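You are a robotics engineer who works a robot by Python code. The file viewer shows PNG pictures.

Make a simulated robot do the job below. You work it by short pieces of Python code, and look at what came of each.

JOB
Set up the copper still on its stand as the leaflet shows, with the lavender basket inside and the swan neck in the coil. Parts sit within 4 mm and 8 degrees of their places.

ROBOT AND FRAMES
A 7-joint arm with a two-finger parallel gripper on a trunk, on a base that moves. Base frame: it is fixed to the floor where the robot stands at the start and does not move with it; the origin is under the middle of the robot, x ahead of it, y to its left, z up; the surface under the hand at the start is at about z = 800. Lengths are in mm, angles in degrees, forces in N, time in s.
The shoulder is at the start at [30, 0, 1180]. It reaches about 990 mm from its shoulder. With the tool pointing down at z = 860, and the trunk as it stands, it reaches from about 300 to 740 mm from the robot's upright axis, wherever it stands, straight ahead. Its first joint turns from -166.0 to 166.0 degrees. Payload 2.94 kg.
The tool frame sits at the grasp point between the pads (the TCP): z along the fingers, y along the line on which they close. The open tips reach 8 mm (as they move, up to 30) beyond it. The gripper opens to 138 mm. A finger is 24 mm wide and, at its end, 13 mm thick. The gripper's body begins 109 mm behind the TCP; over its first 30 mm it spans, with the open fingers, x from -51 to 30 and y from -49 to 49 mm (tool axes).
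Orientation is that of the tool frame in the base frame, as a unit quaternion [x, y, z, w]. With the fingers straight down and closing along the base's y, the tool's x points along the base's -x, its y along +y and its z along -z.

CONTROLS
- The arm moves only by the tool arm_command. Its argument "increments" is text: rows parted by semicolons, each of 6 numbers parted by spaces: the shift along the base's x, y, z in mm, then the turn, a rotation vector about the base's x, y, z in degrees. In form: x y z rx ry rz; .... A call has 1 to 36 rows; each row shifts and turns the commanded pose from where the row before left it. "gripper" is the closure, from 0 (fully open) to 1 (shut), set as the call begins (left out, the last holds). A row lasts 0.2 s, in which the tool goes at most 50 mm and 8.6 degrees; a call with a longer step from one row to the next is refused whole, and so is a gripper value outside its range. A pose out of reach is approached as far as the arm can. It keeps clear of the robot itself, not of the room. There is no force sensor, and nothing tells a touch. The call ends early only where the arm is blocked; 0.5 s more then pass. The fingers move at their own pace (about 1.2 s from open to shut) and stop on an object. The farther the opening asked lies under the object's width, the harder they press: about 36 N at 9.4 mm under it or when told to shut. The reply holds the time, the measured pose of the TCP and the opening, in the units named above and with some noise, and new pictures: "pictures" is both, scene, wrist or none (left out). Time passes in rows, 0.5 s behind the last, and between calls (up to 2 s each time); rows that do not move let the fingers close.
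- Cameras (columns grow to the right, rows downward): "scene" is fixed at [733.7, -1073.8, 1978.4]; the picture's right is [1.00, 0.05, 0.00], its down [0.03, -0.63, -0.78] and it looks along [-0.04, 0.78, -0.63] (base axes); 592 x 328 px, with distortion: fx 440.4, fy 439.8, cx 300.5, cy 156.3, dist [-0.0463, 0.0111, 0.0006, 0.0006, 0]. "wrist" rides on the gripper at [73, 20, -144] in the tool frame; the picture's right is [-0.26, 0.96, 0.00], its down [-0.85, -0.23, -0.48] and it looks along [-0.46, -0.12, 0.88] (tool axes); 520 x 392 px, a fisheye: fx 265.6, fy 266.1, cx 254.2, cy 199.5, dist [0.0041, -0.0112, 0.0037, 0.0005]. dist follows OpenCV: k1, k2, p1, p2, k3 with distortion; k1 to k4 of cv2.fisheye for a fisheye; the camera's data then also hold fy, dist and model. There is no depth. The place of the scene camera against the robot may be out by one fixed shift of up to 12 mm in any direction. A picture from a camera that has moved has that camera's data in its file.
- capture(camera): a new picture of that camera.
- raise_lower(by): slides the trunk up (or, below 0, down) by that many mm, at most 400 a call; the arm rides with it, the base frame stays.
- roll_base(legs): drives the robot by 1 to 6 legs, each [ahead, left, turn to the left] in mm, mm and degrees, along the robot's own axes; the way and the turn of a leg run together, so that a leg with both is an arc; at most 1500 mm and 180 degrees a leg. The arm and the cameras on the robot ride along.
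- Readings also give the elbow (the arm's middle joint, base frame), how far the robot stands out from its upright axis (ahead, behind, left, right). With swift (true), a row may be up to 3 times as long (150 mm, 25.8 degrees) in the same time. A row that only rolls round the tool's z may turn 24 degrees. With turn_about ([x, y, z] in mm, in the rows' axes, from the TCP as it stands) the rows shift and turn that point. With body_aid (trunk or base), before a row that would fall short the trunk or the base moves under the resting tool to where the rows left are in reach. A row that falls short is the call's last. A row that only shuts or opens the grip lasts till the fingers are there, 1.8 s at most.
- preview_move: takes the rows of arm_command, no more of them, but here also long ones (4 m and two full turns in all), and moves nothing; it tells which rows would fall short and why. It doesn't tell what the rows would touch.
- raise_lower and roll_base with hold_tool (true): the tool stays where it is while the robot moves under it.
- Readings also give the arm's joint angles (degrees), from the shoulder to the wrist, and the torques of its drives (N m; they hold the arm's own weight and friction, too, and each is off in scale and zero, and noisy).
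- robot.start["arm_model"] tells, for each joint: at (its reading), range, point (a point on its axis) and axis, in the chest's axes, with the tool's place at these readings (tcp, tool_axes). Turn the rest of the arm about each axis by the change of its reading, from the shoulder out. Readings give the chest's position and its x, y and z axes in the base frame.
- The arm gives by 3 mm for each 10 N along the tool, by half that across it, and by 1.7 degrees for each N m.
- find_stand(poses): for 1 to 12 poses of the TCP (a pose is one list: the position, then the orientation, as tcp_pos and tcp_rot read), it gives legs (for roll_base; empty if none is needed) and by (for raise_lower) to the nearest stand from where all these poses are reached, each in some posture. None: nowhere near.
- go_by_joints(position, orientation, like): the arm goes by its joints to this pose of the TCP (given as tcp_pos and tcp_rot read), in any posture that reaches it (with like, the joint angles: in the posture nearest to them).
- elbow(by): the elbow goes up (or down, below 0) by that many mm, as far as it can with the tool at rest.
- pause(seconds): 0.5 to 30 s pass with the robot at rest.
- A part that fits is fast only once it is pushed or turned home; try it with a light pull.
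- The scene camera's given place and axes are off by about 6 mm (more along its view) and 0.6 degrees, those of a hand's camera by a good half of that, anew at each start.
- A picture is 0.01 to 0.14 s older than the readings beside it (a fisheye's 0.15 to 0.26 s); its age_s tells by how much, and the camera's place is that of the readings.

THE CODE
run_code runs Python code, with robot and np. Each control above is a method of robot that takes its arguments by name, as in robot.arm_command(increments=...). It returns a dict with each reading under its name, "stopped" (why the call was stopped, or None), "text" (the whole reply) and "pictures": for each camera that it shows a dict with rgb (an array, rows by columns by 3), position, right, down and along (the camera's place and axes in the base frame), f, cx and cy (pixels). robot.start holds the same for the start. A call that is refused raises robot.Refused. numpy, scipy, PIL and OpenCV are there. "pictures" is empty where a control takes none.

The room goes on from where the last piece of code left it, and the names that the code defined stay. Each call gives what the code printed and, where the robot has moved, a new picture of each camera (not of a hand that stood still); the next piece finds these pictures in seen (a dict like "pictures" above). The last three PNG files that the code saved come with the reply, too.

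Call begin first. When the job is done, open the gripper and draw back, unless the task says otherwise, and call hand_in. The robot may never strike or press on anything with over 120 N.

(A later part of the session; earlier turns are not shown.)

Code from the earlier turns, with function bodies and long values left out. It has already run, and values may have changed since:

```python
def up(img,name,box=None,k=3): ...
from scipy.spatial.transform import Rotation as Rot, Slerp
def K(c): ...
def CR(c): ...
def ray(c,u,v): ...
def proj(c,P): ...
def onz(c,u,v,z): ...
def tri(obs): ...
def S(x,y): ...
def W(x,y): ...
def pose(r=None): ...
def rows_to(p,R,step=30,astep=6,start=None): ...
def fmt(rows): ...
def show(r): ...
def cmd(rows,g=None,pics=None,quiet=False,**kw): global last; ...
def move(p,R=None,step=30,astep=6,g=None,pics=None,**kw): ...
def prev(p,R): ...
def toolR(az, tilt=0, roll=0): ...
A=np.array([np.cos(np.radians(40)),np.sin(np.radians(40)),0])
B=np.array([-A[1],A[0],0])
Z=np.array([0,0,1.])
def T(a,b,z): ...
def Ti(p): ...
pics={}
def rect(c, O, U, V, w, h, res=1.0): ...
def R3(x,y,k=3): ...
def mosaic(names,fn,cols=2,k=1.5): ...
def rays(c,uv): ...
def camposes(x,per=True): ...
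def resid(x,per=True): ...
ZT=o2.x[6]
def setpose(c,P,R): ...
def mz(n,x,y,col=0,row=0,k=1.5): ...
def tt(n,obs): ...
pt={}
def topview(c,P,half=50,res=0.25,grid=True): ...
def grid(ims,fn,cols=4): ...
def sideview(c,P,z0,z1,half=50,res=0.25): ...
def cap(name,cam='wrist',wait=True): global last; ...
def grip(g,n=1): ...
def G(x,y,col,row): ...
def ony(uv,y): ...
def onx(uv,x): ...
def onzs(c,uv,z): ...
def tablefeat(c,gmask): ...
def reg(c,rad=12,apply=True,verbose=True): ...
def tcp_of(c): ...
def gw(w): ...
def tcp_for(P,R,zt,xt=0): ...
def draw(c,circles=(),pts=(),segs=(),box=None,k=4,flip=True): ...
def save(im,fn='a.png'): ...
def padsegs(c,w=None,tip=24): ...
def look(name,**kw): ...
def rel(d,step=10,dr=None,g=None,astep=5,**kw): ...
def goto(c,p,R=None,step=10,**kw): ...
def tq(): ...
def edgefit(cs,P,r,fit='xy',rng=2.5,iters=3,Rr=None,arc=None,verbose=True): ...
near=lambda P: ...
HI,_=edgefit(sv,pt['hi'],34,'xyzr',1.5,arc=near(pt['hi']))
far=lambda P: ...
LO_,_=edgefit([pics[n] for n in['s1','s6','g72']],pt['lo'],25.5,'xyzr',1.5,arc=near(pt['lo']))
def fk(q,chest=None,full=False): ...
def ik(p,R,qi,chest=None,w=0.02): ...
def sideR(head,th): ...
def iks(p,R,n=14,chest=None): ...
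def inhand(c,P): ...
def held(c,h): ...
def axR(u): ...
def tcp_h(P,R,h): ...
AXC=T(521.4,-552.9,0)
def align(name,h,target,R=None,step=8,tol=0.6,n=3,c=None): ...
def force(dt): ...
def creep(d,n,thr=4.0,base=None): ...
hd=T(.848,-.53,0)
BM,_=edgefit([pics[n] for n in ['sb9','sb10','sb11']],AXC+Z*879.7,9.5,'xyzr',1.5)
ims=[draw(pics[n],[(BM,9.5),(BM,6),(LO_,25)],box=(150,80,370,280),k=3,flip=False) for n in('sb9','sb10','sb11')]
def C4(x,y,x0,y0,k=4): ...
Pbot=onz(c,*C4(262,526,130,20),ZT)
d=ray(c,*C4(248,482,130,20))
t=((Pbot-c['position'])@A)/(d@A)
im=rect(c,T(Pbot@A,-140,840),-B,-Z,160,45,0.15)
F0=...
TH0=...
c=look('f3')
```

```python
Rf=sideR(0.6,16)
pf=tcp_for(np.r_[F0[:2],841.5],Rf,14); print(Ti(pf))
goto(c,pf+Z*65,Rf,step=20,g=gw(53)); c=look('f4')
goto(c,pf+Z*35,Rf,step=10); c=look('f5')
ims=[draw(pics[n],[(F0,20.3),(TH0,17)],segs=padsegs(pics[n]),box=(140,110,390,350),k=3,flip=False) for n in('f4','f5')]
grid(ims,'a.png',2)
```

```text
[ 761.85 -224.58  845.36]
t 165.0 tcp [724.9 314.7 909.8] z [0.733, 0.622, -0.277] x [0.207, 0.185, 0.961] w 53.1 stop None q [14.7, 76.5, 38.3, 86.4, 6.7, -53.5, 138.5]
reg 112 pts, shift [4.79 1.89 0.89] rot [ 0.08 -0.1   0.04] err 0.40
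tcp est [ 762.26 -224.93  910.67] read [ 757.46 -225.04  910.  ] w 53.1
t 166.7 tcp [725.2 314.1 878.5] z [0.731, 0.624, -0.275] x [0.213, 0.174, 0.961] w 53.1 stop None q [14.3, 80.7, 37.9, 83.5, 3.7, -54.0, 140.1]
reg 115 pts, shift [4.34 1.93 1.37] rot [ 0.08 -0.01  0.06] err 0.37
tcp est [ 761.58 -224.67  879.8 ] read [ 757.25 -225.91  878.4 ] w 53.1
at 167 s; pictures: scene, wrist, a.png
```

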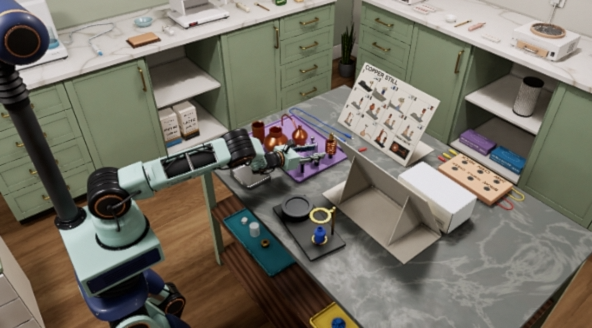

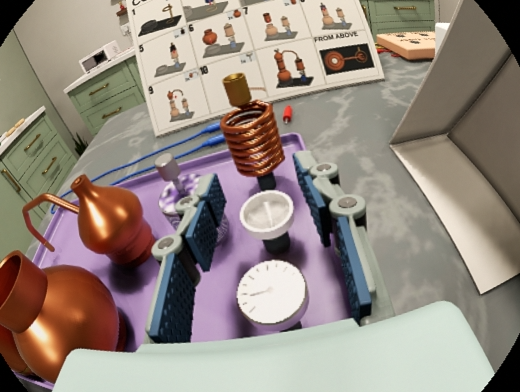

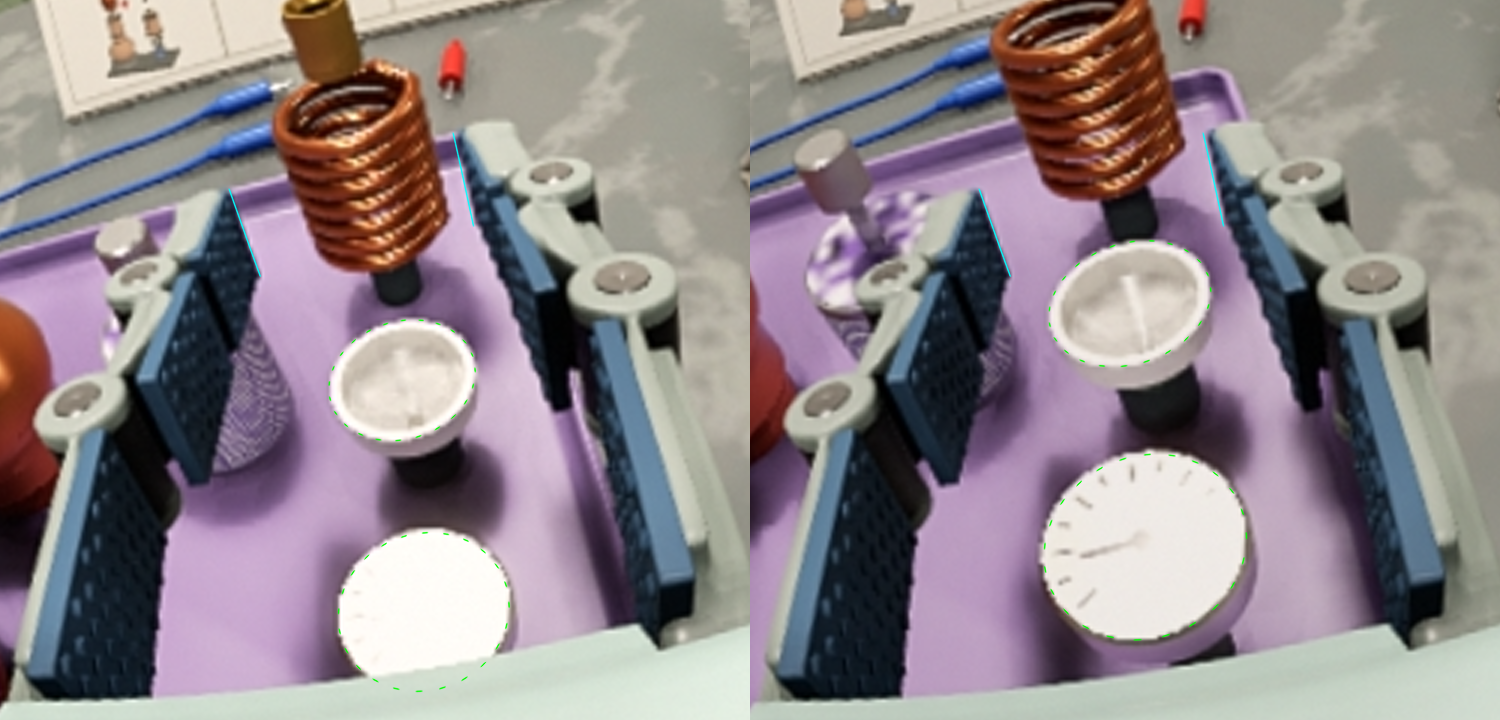

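```python
goto(c,pf+Z*18,Rf,step=6)
b=creep(-Z*3,6,thr=3.5)
c=look('f6')
save(draw(c,[(F0,20.3),(TH0,17)],segs=padsegs(c),box=(140,110,390,350),k=4,flip=False))
```

```text
t 168.1 tcp [725.3 314.6 861.1] z [0.731, 0.622, -0.281] x [0.213, 0.183, 0.96] w 53.1 stop None q [13.6, 82.9, 37.4, 81.5, 3.1, -53.9, 140.1]
0 [ 759.79 -224.9   857.1 ] F [0. 0. 0.] 53.1
1 [ 759.99 -224.67  855.8 ] F [-1.6 -0.3  0.6] 53.1
2 [ 759.32 -224.38  852.1 ] F [-1.6 -0.3  0.5] 53.1
3 [ 759.73 -223.42  848.9 ] F [ 0.  -0.3 -0.2] 53.1
4 [ 760.1 -223.6  847.6] F [-1.3 -0.3  0.4] 53.1
5 [ 758.81 -224.21  842.8 ] F [-1.1 -0.1  0.5] 53.1
reg 108 pts, shift [5.01 1.87 0.84] rot [ 0.1  -0.04  0.06] err 0.31
tcp est [ 763.39 -223.93  845.15] read [ 758.67 -224.22  842.7 ] w 53.1
at 172 s; pictures: scene, wrist, a.png
```

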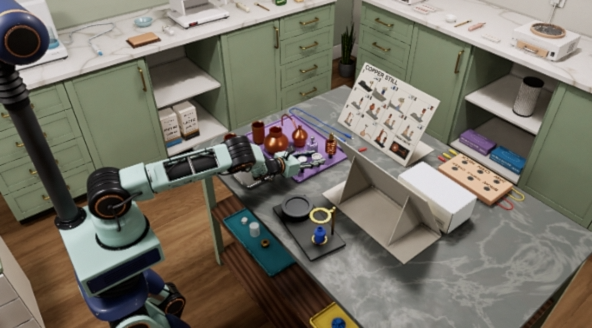

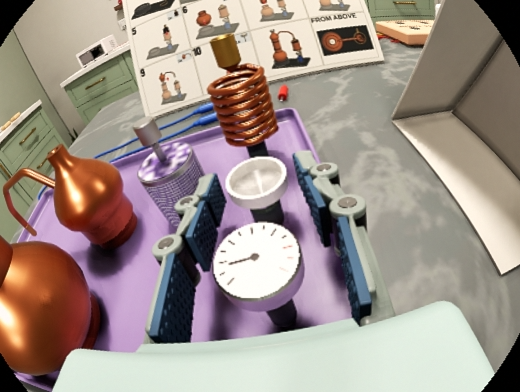

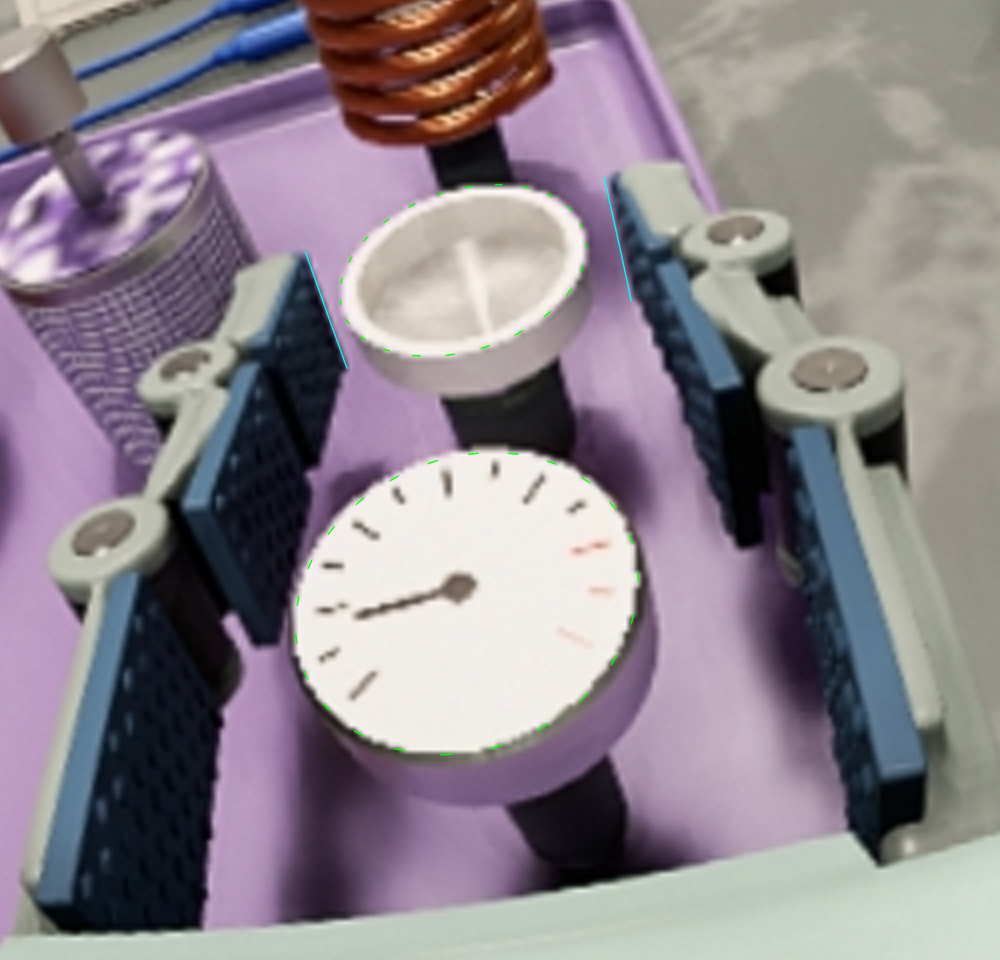

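```python
grip(gw(35),2); c=look('f7')
b=creep(Z*4,3,thr=5)
rel(Z*18,step=6); c=look('f8')
rel(Z*30,step=10); c=look('f9'); cap('f9s',cam='scene',wait=False)
hf=inhand(pics['f7'],F0)
ims=[draw(pics[n],[(held(pics[n],hf)[0],20.3)],box=(170,120,350,300),k=3,flip=False) for n in('f7','f8','f9')]
grid(ims,'a.png',3)
up(pics['f9s']['rgb'],'b.png',(270,120,350,190),12)
```

```text
t 172.5 tcp [725.3 315.9 842.6] z [0.734, 0.622, -0.272] x [0.204, 0.181, 0.962] w 39.2 stop None q [13.0, 85.4, 37.0, 79.1, 1.4, -54.3, 140.7]
reg 114 pts, shift [3.27 1.35 1.41] rot [ 0.1  -0.09 -0.  ] err 0.32
tcp est [ 763.45 -223.86  844.94] read [ 758.73 -224.14  842.7 ] w 39.2
0 [ 758.04 -224.35  846.4 ] F [0. 0. 0.] 39.2
1 [ 758.49 -223.81  851.  ] F [-1.1 -0.5  0.7] 39.2
2 [ 758.44 -223.25  855.3 ] F [-0.3 -0.4 -0. ] 39.2
t 175.8 tcp [725.2 317.1 873.4] z [0.734, 0.622, -0.272] x [0.204, 0.181, 0.962] w 39.2 stop None q [13.4, 81.6, 37.1, 82.3, 3.6, -54.1, 140.2]
reg 117 pts, shift [3.62 0.8  0.75] rot [ 0.06  0.03 -0.04] err 0.31
tcp est [ 763.12 -223.75  874.22] read [ 759.44 -223.3   873.5 ] w 39.2
t 177.2 tcp [725.1 314.7 904. ] z [0.733, 0.622, -0.275] x [0.206, 0.182, 0.961] w 39.2 stop None q [14.5, 77.7, 38.2, 85.5, 6.0, -53.8, 138.7]
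reg 129 pts, shift [4.08 0.97 1.68] rot [ 0.07 -0.07  0.02] err 0.35
tcp est [ 762.37 -223.58  904.56] read [ 758.  -224.7  903.9] w 39.2
at 178 s; pictures: scene, wrist, a.png, b.png
```

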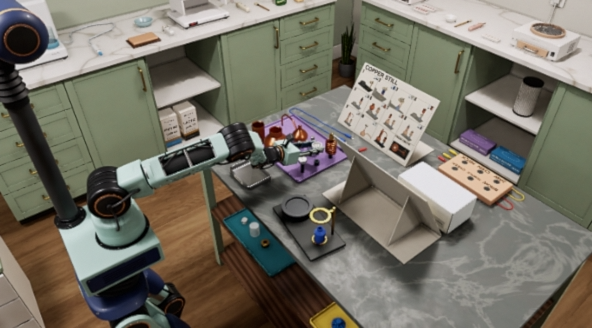

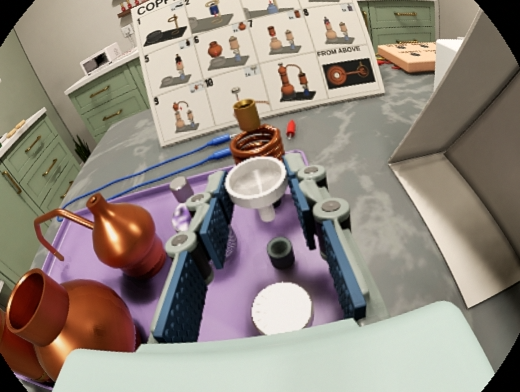

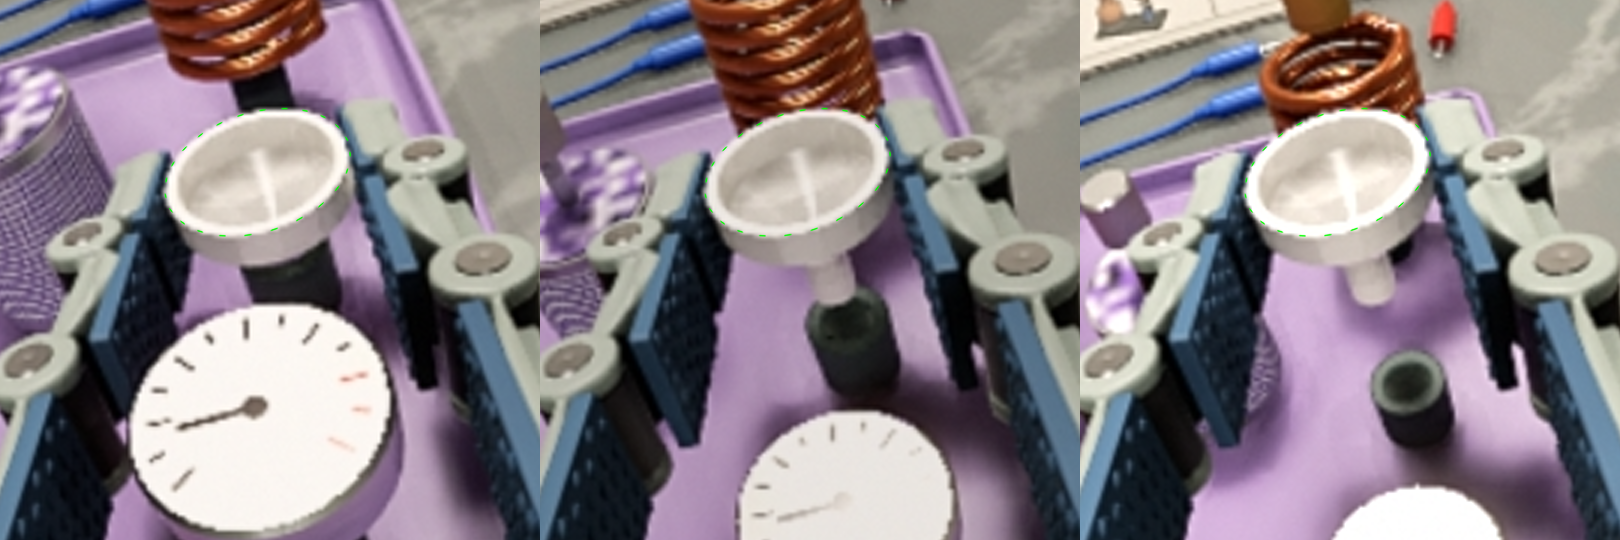

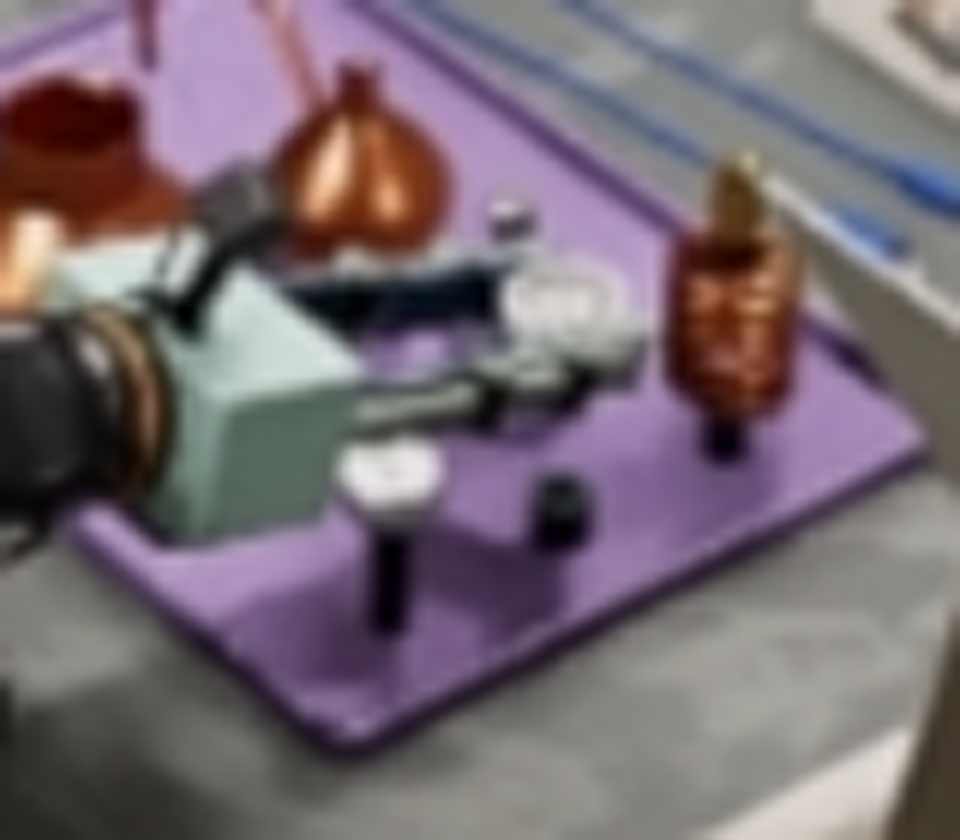

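```python
c=pics['f9']; P,u=held(c,hf)
P2,r=edgefit(c,P,20.3,'xyr',1.2,arc=far(P)); print(Ti(P),Ti(u))
save(draw(c,[(P,20.3),(P-u*9.5,20.3),(P-u*36,4.8,(255,0,0)),(P-u*40,4.8),(P-u*44,4.8,(0,0,255))],box=(205,140,315,240),k=10,flip=False))
save(sideview(c,P,P[2]-55,P[2]+15,30,0.08),'b.png')
```

```text
fit [ 773.92 -223.84  910.36] r 20.25 n 47 med 0.11
[ 774.23 -224.15  910.36] [-0. -0.  1.]
at 178 s; pictures: a.png, b.png
```

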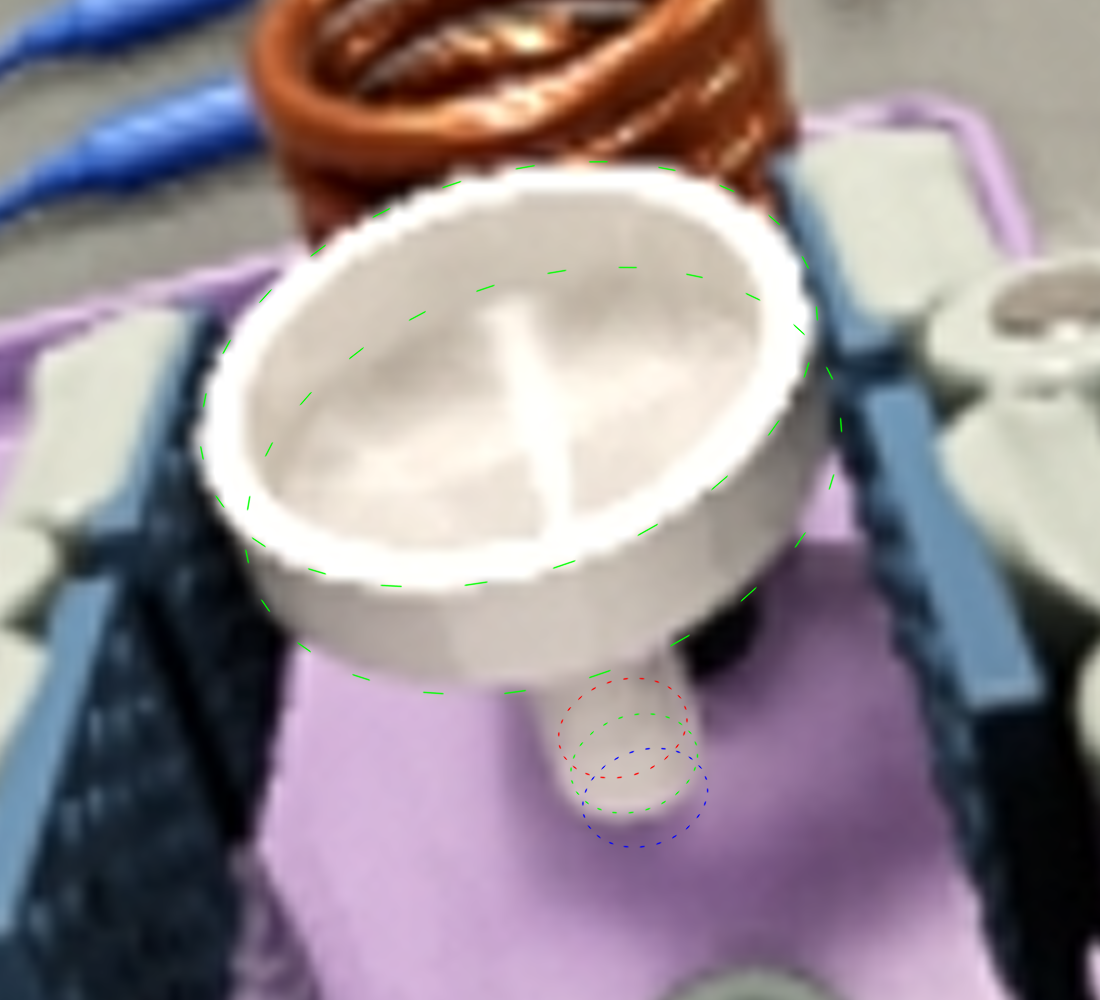

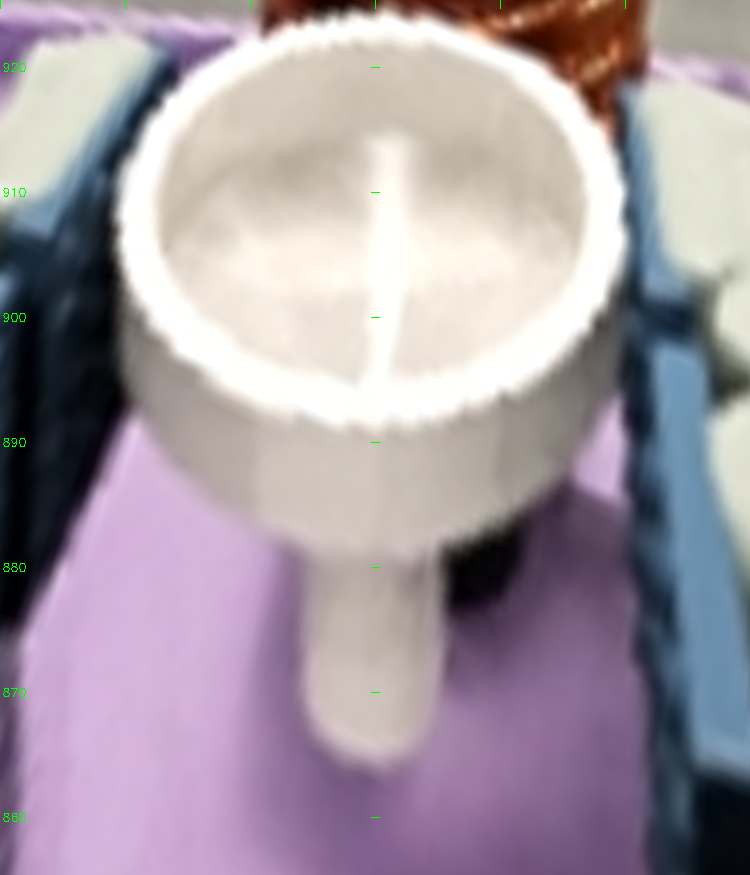

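```python
P,u=held(pics['f9'],hf); ht=(tcp_of(pics['f9'])[1].inv().apply(P2-u*41-tcp_of(pics['f9'])[0]),hf[1]); print(ht)
rel(Z*45+T(-20,0,0),step=15)
Rf2=sideR(-32,9); BM=T(521.3,-553.1,879.5)
move(T(600,-290,960),sideR(-5,16),step=25)
pre=BM-hd*65+Z*30
prev(tcp_h(pre,Rf2,ht),Rf2)
move(tcp_h(pre,Rf2,ht),Rf2,step=25,astep=4)
c=look('f10')
P,u=held(c,ht); print(Ti(P),Ti(u))
edgefit(c,BM,9.6,'xyr',2)
save(draw(c,[(P,5),(P+u*41,20.3),(BM,9.6),(HI,34),(HI-Z*6.3,34,(255,0,0))],flip=False,box=(100,0,400,300)))
```

```text
(array([-30.71,   0.13,  20.72]), array([ 0.96,  0.01, -0.27]))
t 178.9 tcp [711.2 303.3 949.1] z [0.734, 0.622, -0.272] x [0.204, 0.181, 0.962] w 39.2 stop None q [16.9, 71.0, 40.1, 93.7, 9.1, -55.4, 137.4]
t 180.7 tcp [646.1 163.1 958.3] z [0.783, 0.552, -0.285] x [0.233, 0.163, 0.959] w 39.2 stop None q [27.3, 62.3, 40.4, 123.9, 8.1, -74.7, 143.6]
every row is in reach
t 183.3 tcp [672.4 -99.9 944.1] z [0.979, 0.135, -0.151] x [0.15, 0.023, 0.988] w 39.2 stop None q [41.9, 68.6, 28.1, 138.1, 4.3, -106.3, 155.5]
reg 151 pts, shift [ 2.52 -1.67  1.48] rot [ 0.08 -0.03 -0.04] err 0.27
tcp est [ 454.6  -511.89  946.07] read [ 451.13 -508.43  943.9 ] w 39.2
[ 467.94 -520.36  912.56] [-0.11  0.06  0.99]
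fit [ 524.76 -552.38  879.5 ] r 9.57 n 53 med 0.32
at 184 s; pictures: scene, wrist, a.png
```

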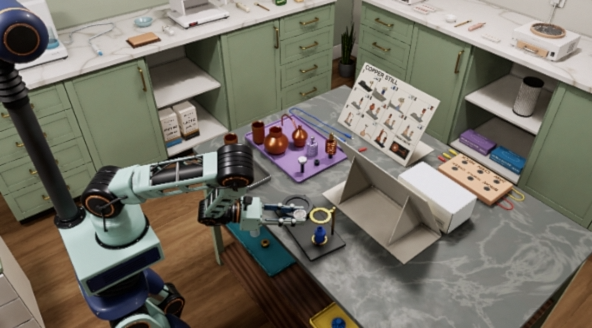

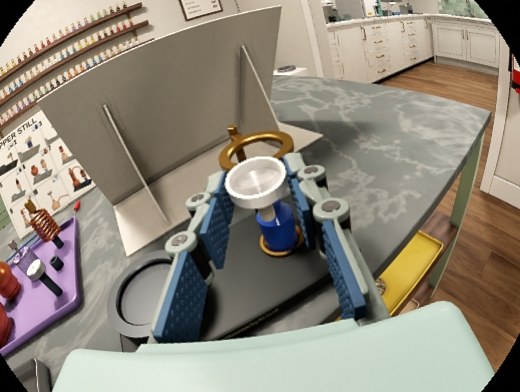

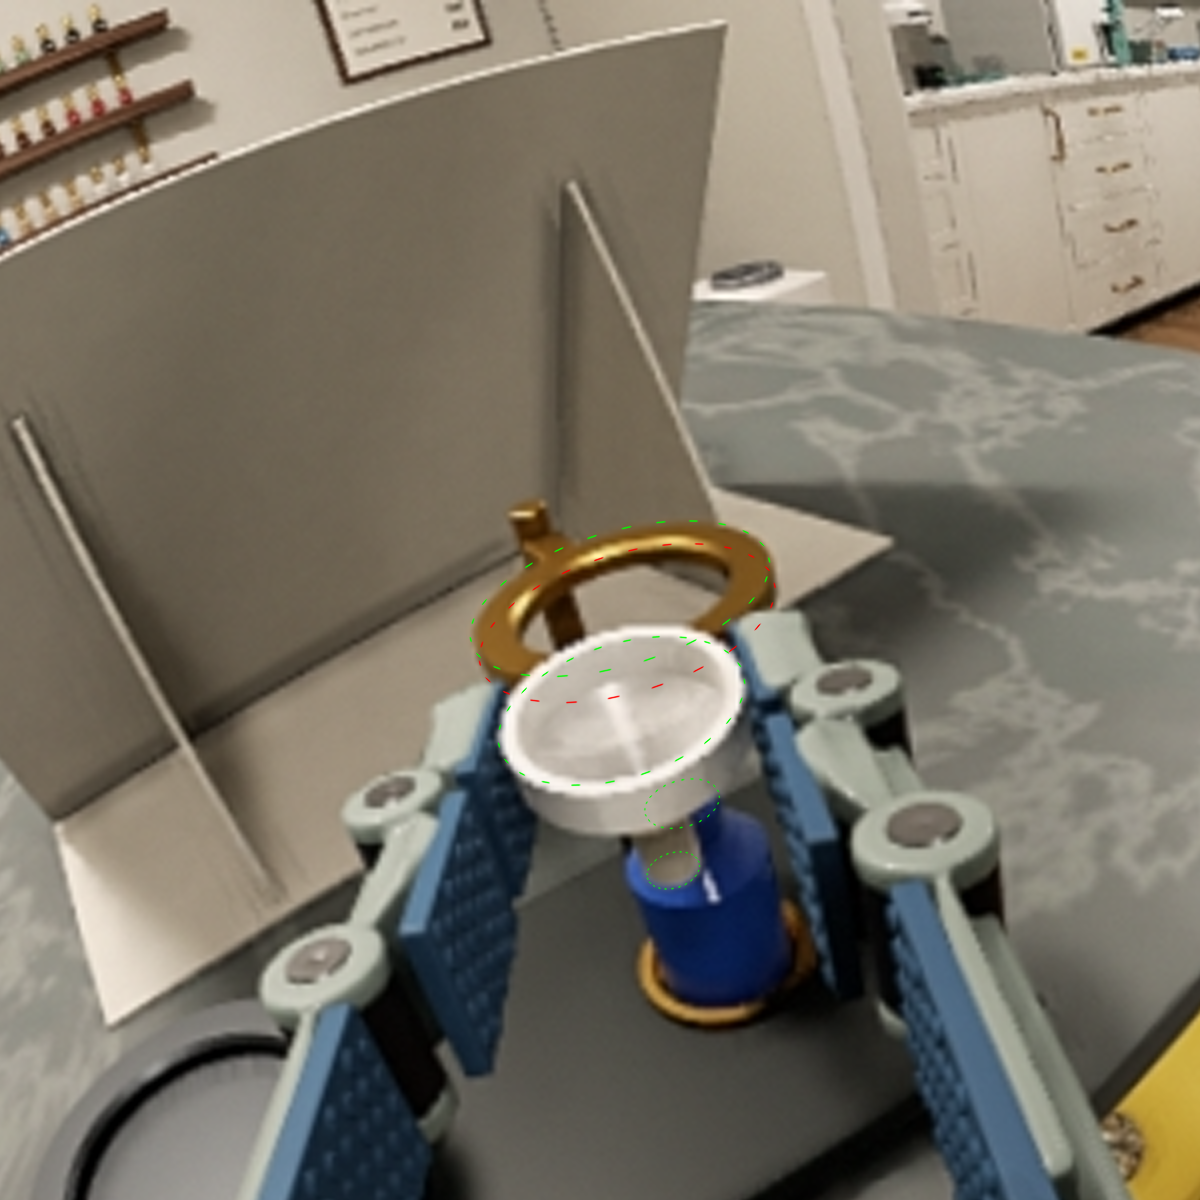

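```python
tg=BM-hd*63+Z*3
p0,Rn=tcp_of(c)
print(robot.preview_move(increments=fmt([np.r_[tcp_h(tg,Rn,ht)-p0,0,0,0]]))['text'])
goto(c,tcp_h(tg,Rn,ht),step=8)
c=look('f11'); P,u=held(c,ht); print(Ti(P),Ti(u))
goto(c,tcp_h(BM-hd*20+Z*2.5,tcp_of(c)[1],ht),step=7)
c=look('f12'); P,u=held(c,ht); print(Ti(P),Ti(u),Ti(P-BM))
ims=[]
for n in ('f11','f12'):
    c=pics[n];P,u=held(c,ht)
    ims.append(draw(c,[(P,5),(P+u*41,20.3),(BM,9.6),(BM,6),(HI,34),(HI-Z*6.3,34,(255,0,0))],flip=False,box=(170,80,350,280),k=4))
grid(ims,'a.png',2)
```

```text
every row is in reach
t 185.0 tcp [674.  -99.  914.2] z [0.979, 0.138, -0.151] x [0.15, 0.023, 0.988] w 39.2 stop None q [43.2, 74.3, 28.1, 134.8, 0.6, -107.6, 152.9]
reg 120 pts, shift [ 4.38 -0.51  2.11] rot [ 0.1  -0.   -0.04] err 0.25
tcp est [ 455.64 -511.19  916.67] read [ 452.83 -509.21  914.3 ] w 39.2
[ 468.99 -519.68  883.16] [-0.11  0.06  0.99]
t 187.2 tcp [715.1 -94.9 911.8] z [0.979, 0.137, -0.151] x [0.15, 0.022, 0.988] w 39.2 stop None q [44.3, 72.6, 28.6, 129.1, 0.6, -99.9, 152.6]
reg 129 pts, shift [ 3.31 -1.14  2.25] rot [0.16 0.03 0.01] err 0.22
tcp est [ 490.57 -534.81  914.9 ] read [ 486.68 -532.65  911.9 ] w 39.2
[ 503.92 -543.29  881.39] [-0.11  0.06  0.99] [-17.38   9.81   1.89]
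at 188 s; pictures: scene, wrist, a.png
```

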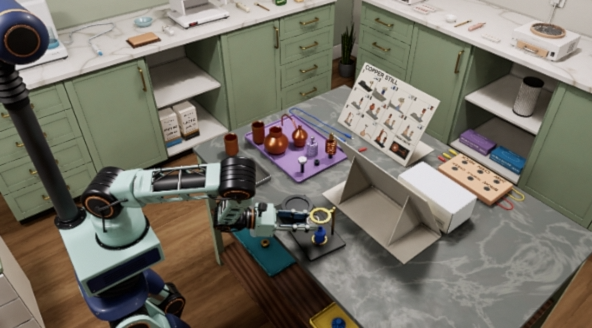

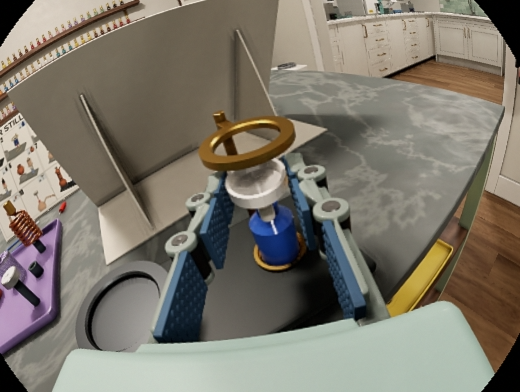

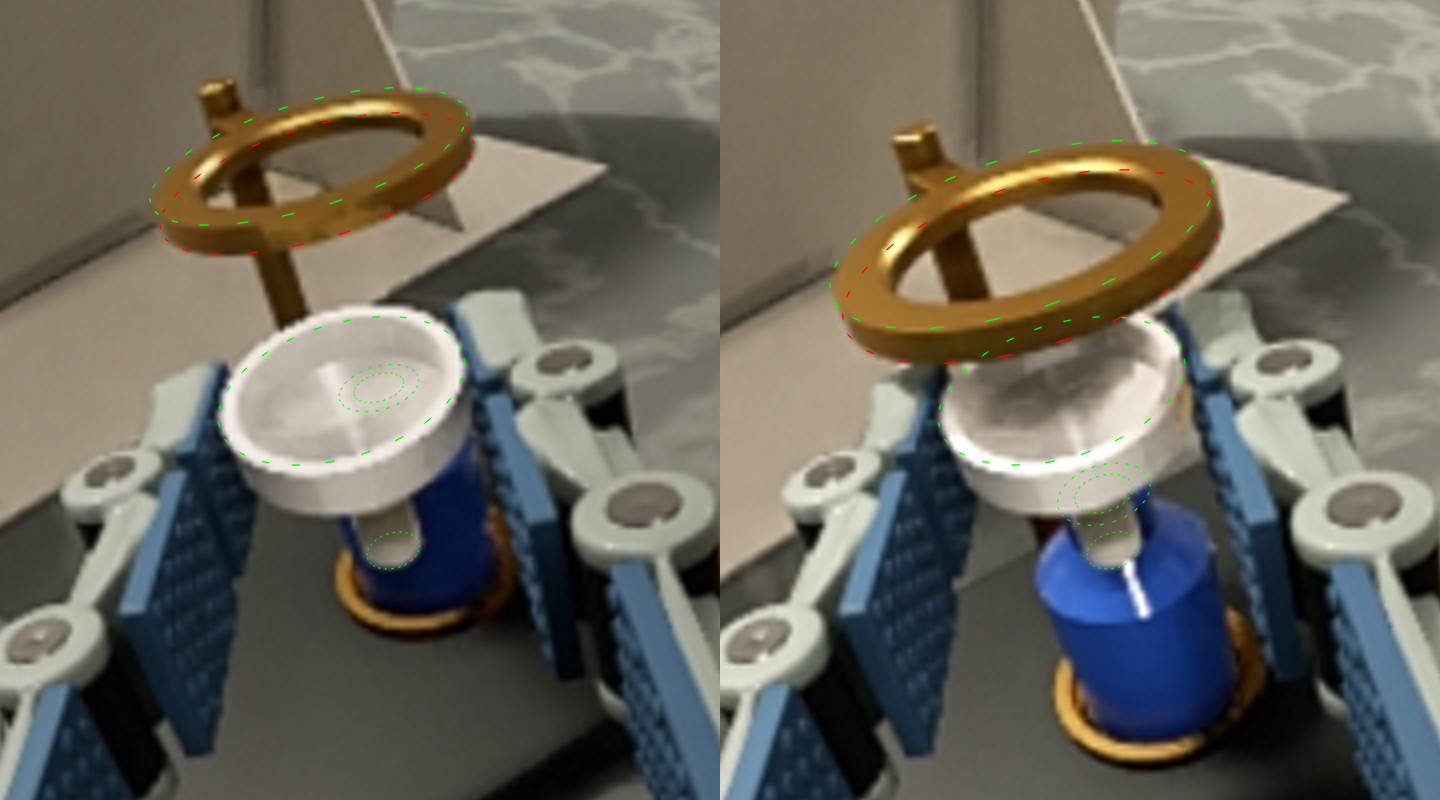

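```python
c=pics['f12']; P,u=held(c,ht); d=BM+Z*2.7-P
rel(Z*d[2]); d[2]=0
b=creep(d/4,4,thr=3)
c=look('f13'); P,u=held(c,ht); print(Ti(P),Ti(u),Ti(P-BM))
Pm,_=edgefit(c,BM,9.6,'xy',1.5,arc=lambda c,U:(U@hd)<0.5)
save(draw(c,[(P,5,(0,255,0),axR(u)),(P+u*41,20.3,(0,255,0),axR(u)),(BM,9.6),(BM,6,(255,255,0)),(HI,34),(HI-Z*6.3,34,(255,0,0))],flip=False,box=(190,120,340,270),k=8))
```

```text
t 188.0 tcp [715.2 -95.2 911.9] z [0.979, 0.138, -0.151] x [0.15, 0.023, 0.988] w 39.2 stop None q [44.3, 72.6, 28.6, 129.1, 0.6, -99.9, 152.6]
0 [ 491.99 -534.1   913.7 ] F [0. 0. 0.] 39.2
1 [ 496.54 -536.61  912.6 ] F [ 0.4 -0.1 -0. ] 39.2
2 [ 499.72 -539.67  914.1 ] F [ 0.7 -0.3 -0.1] 39.2
3 [ 504.68 -542.01  913.2 ] F [ 0.6 -0.4 -0.3] 39.2
reg 131 pts, shift [ 3.47 -1.39  2.06] rot [ 0.09 -0.03 -0.05] err 0.22
tcp est [ 507.48 -543.64  915.6 ] read [ 504.24 -541.9   913.5 ] w 39.2
[ 520.86 -552.1   882.11] [-0.11  0.06  0.99] [-0.44  1.    2.61]
fit [ 521.21 -553.22  879.5 ] r 9.60 n 44 med 0.11
at 191 s; pictures: scene, wrist, a.png
```

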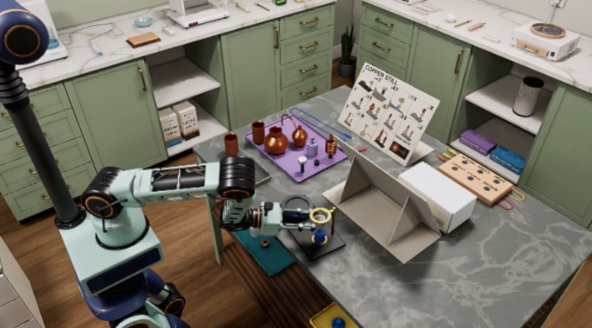

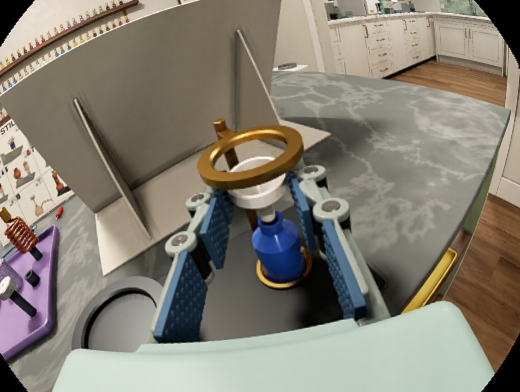

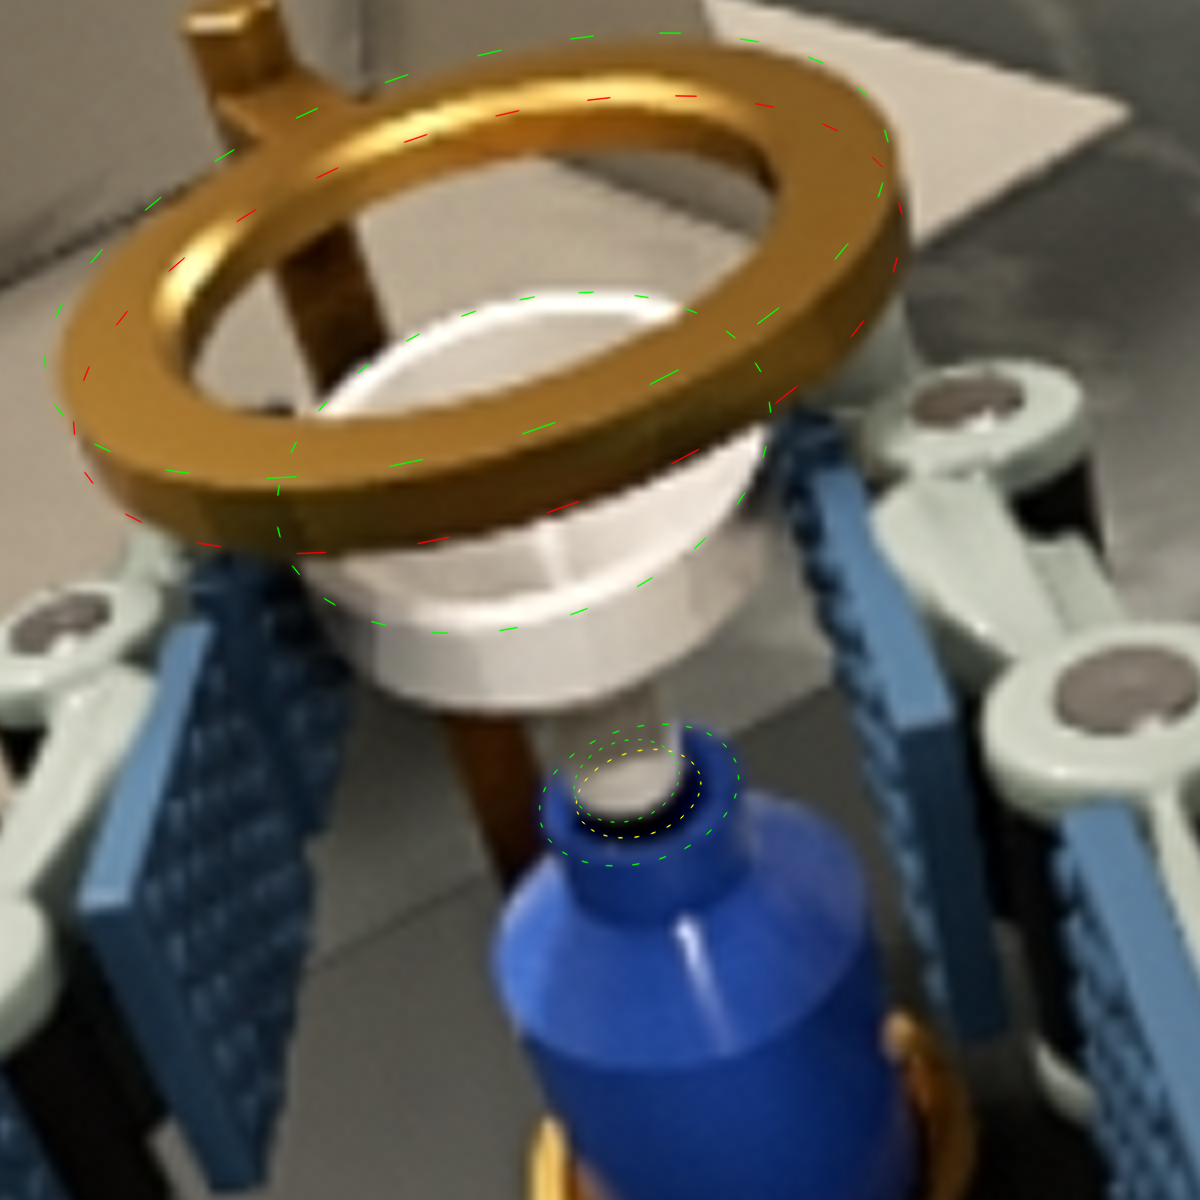

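```python
rel(T(0.1,-0.9,0))
b=creep(-u*1.8,4,thr=2.5)
c=look('f14'); P,u=held(c,ht); print(Ti(P),Ti(u),Ti(P-BM))
Pm,_=edgefit(c,BM,9.6,'xy',1.5,arc=lambda c,U:(U@hd)<0.3)
save(draw(c,[(P,5,(0,255,0),axR(u)),(P+u*41,20.3,(0,255,0),axR(u)),(BM,9.6),(BM,6,(255,255,0))],flip=False,box=(190,120,340,270),k=8))
```

```text
t 191.2 tcp [735.1 -92.  913.8] z [0.979, 0.137, -0.153] x [0.151, 0.022, 0.988] w 39.2 stop None q [44.6, 71.9, 29.0, 126.4, 0.8, -96.4, 152.4]
0 [ 505.67 -543.62  910.7 ] F [0. 0. 0.] 39.2
1 [ 504.93 -541.7   909.9 ] F [ 0.2  0.3 -0.4] 39.2
2 [ 506.24 -542.01  908.  ] F [ 0.6 -0.2 -0.6] 39.2
3 [ 506.33 -541.44  905.  ] F [ 0.6 -0.3 -0.7] 39.2
reg 101 pts, shift [ 4.37 -1.73  3.5 ] rot [ 0.11 -0.09 -0.01] err 0.23
tcp est [ 509.19 -544.45  907.95] read [ 506.33 -541.44  905.1 ] w 39.2
[ 522.57 -552.93  874.46] [-0.11  0.06  0.99] [ 1.27  0.17 -5.04]
fit [ 518.64 -551.42  879.5 ] r 9.60 n 28 med 0.19
at 194 s; pictures: scene, wrist, a.png
```

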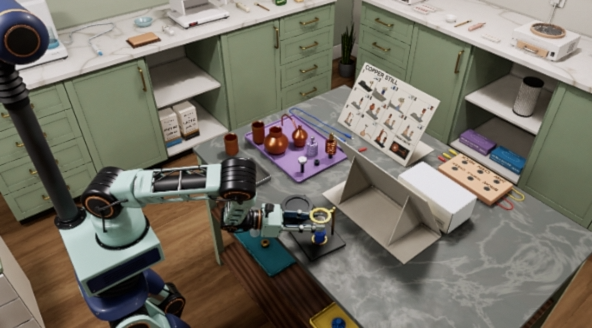

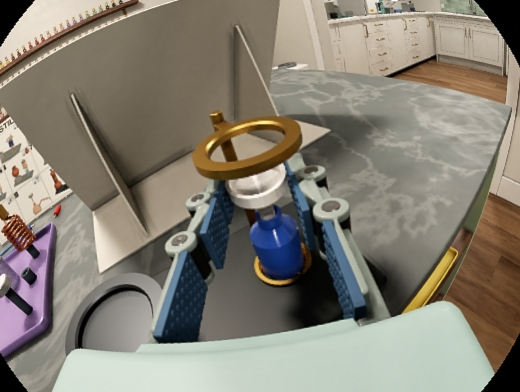

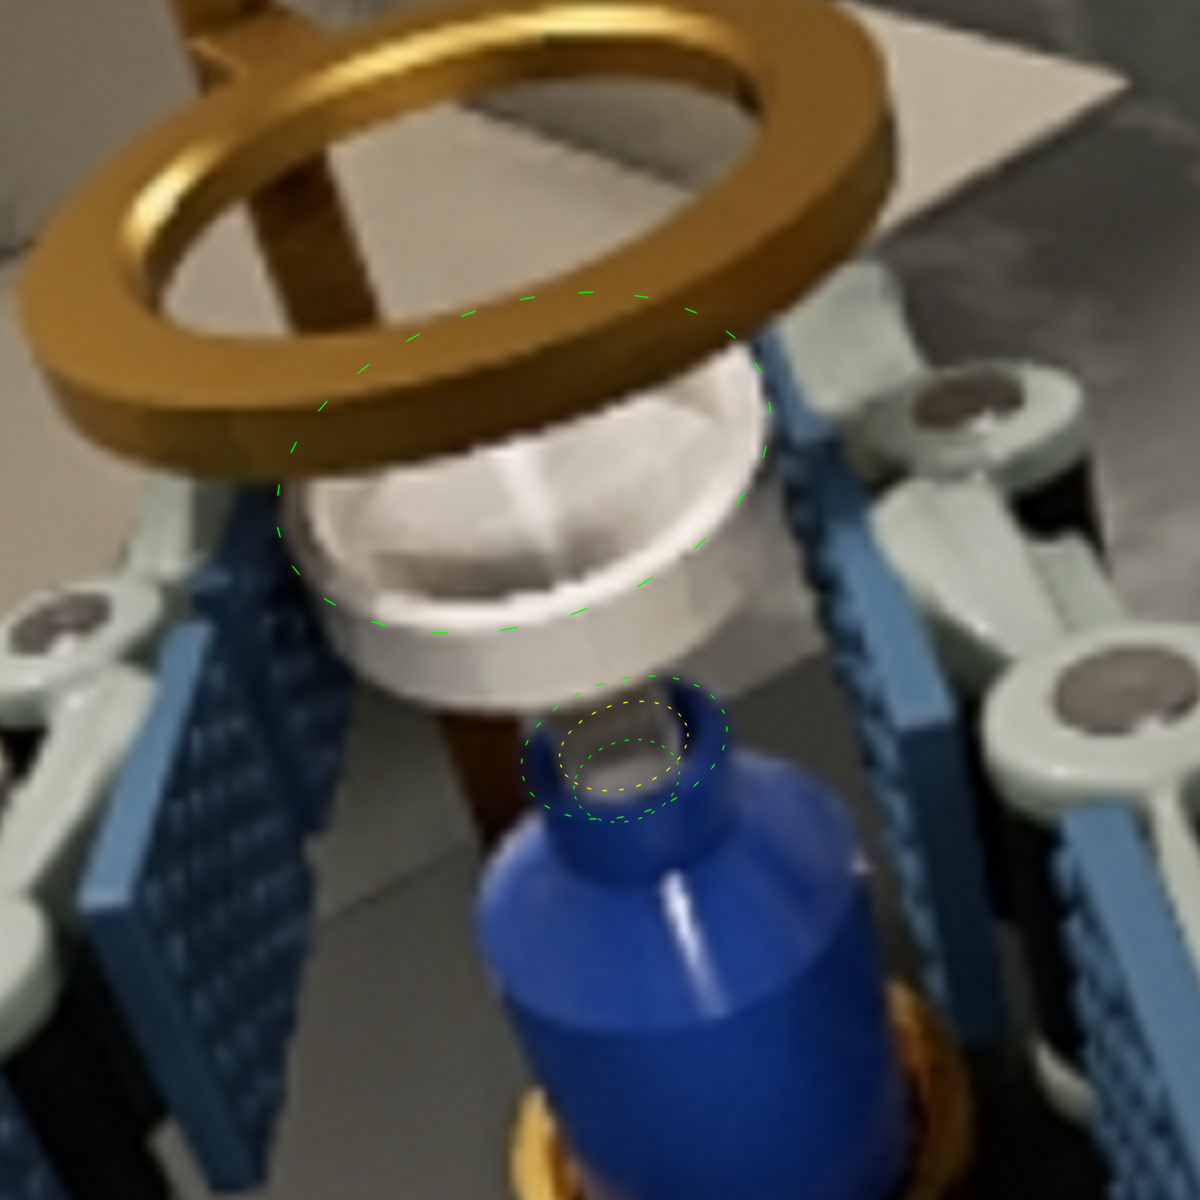

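```python
p0,Rt=tcp_of(c); dr=np.degrees(np.cross(u,Z)); Rn=Rot.from_rotvec(dr,degrees=True)*Rt
tgt=tcp_h(BM-Z*8,Rn,ht); print(Ti(tgt-p0),dr)
cmd([np.r_[(tgt-p0)/5,dr/5]]*5)
c=look('f15'); P,u=held(c,ht); print(Ti(P),Ti(u),Ti(P-BM))
d=BM-P; d[2]=0
if np.linalg.norm(d)>0.5: rel(d)
b=creep(-Z*1.5,10,thr=2.5)
c=look('f16'); P,u=held(c,ht); print(Ti(P),Ti(u),Ti(P-BM))
save(draw(c,[(P+u*41,20.3,(0,255,0),axR(u)),(BM,9.6),(LO_,25)],flip=False,box=(190,120,340,290),k=7))
```

```text
[ 2.49 -2.22 -1.26] [-1.41  6.99  0.  ]
t 195.3 tcp [738.9 -90.7 904.7] z [0.953, 0.132, -0.274] x [0.271, 0.043, 0.962] w 39.2 stop None q [45.7, 68.0, 30.9, 127.2, 6.0, -87.1, 151.5]
reg 163 pts, shift [ 4.53 -0.82  1.97] rot [ 0.08 -0.1  -0.06] err 0.25
tcp est [ 511.14 -547.54  906.19] read [ 507.95 -544.49  904.5 ] w 39.2
[ 520.82 -553.87  870.99] [-0. -0.  1.] [-0.48 -0.77 -8.51]
t 196.2 tcp [739.7 -90.8 904.9] z [0.953, 0.132, -0.274] x [0.271, 0.043, 0.962] w 39.2 stop None q [45.6, 68.1, 30.9, 127.0, 6.1, -87.2, 151.5]
0 [ 508.57 -544.36  902.5 ] F [0. 0. 0.] 39.2
1 [ 508.47 -545.58  902.6 ] F [ 1.7 -0.8 -0.7] 39.2
2 [ 509.23 -544.52  900.1 ] F [-0.1  0.1  0. ] 39.2
3 [ 509.41 -544.93  899.5 ] F [-0.3  0.2  0.1] 39.2
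4 [ 509.   -544.33  895.9 ] F [ 0.1  0.  -0.2] 39.2
5 [ 508.74 -545.41  894.7 ] F [-0.1  0.1 -0.1] 39.2
6 [ 509.68 -545.68  893.7 ] F [-0.5  0.3  2.6] 39.2
touch
reg 168 pts, shift [ 3.03 -0.4   1.87] rot [ 0.02  0.04 -0.06] err 0.23
tcp est [ 512.48 -547.17  896.18] read [ 509.68 -545.68  893.6 ] w 39.2
[ 522.27 -553.52  861.02] [-0.01 -0.    1.  ] [  0.97  -0.42 -18.48]
at 201 s; pictures: scene, wrist, a.png
```

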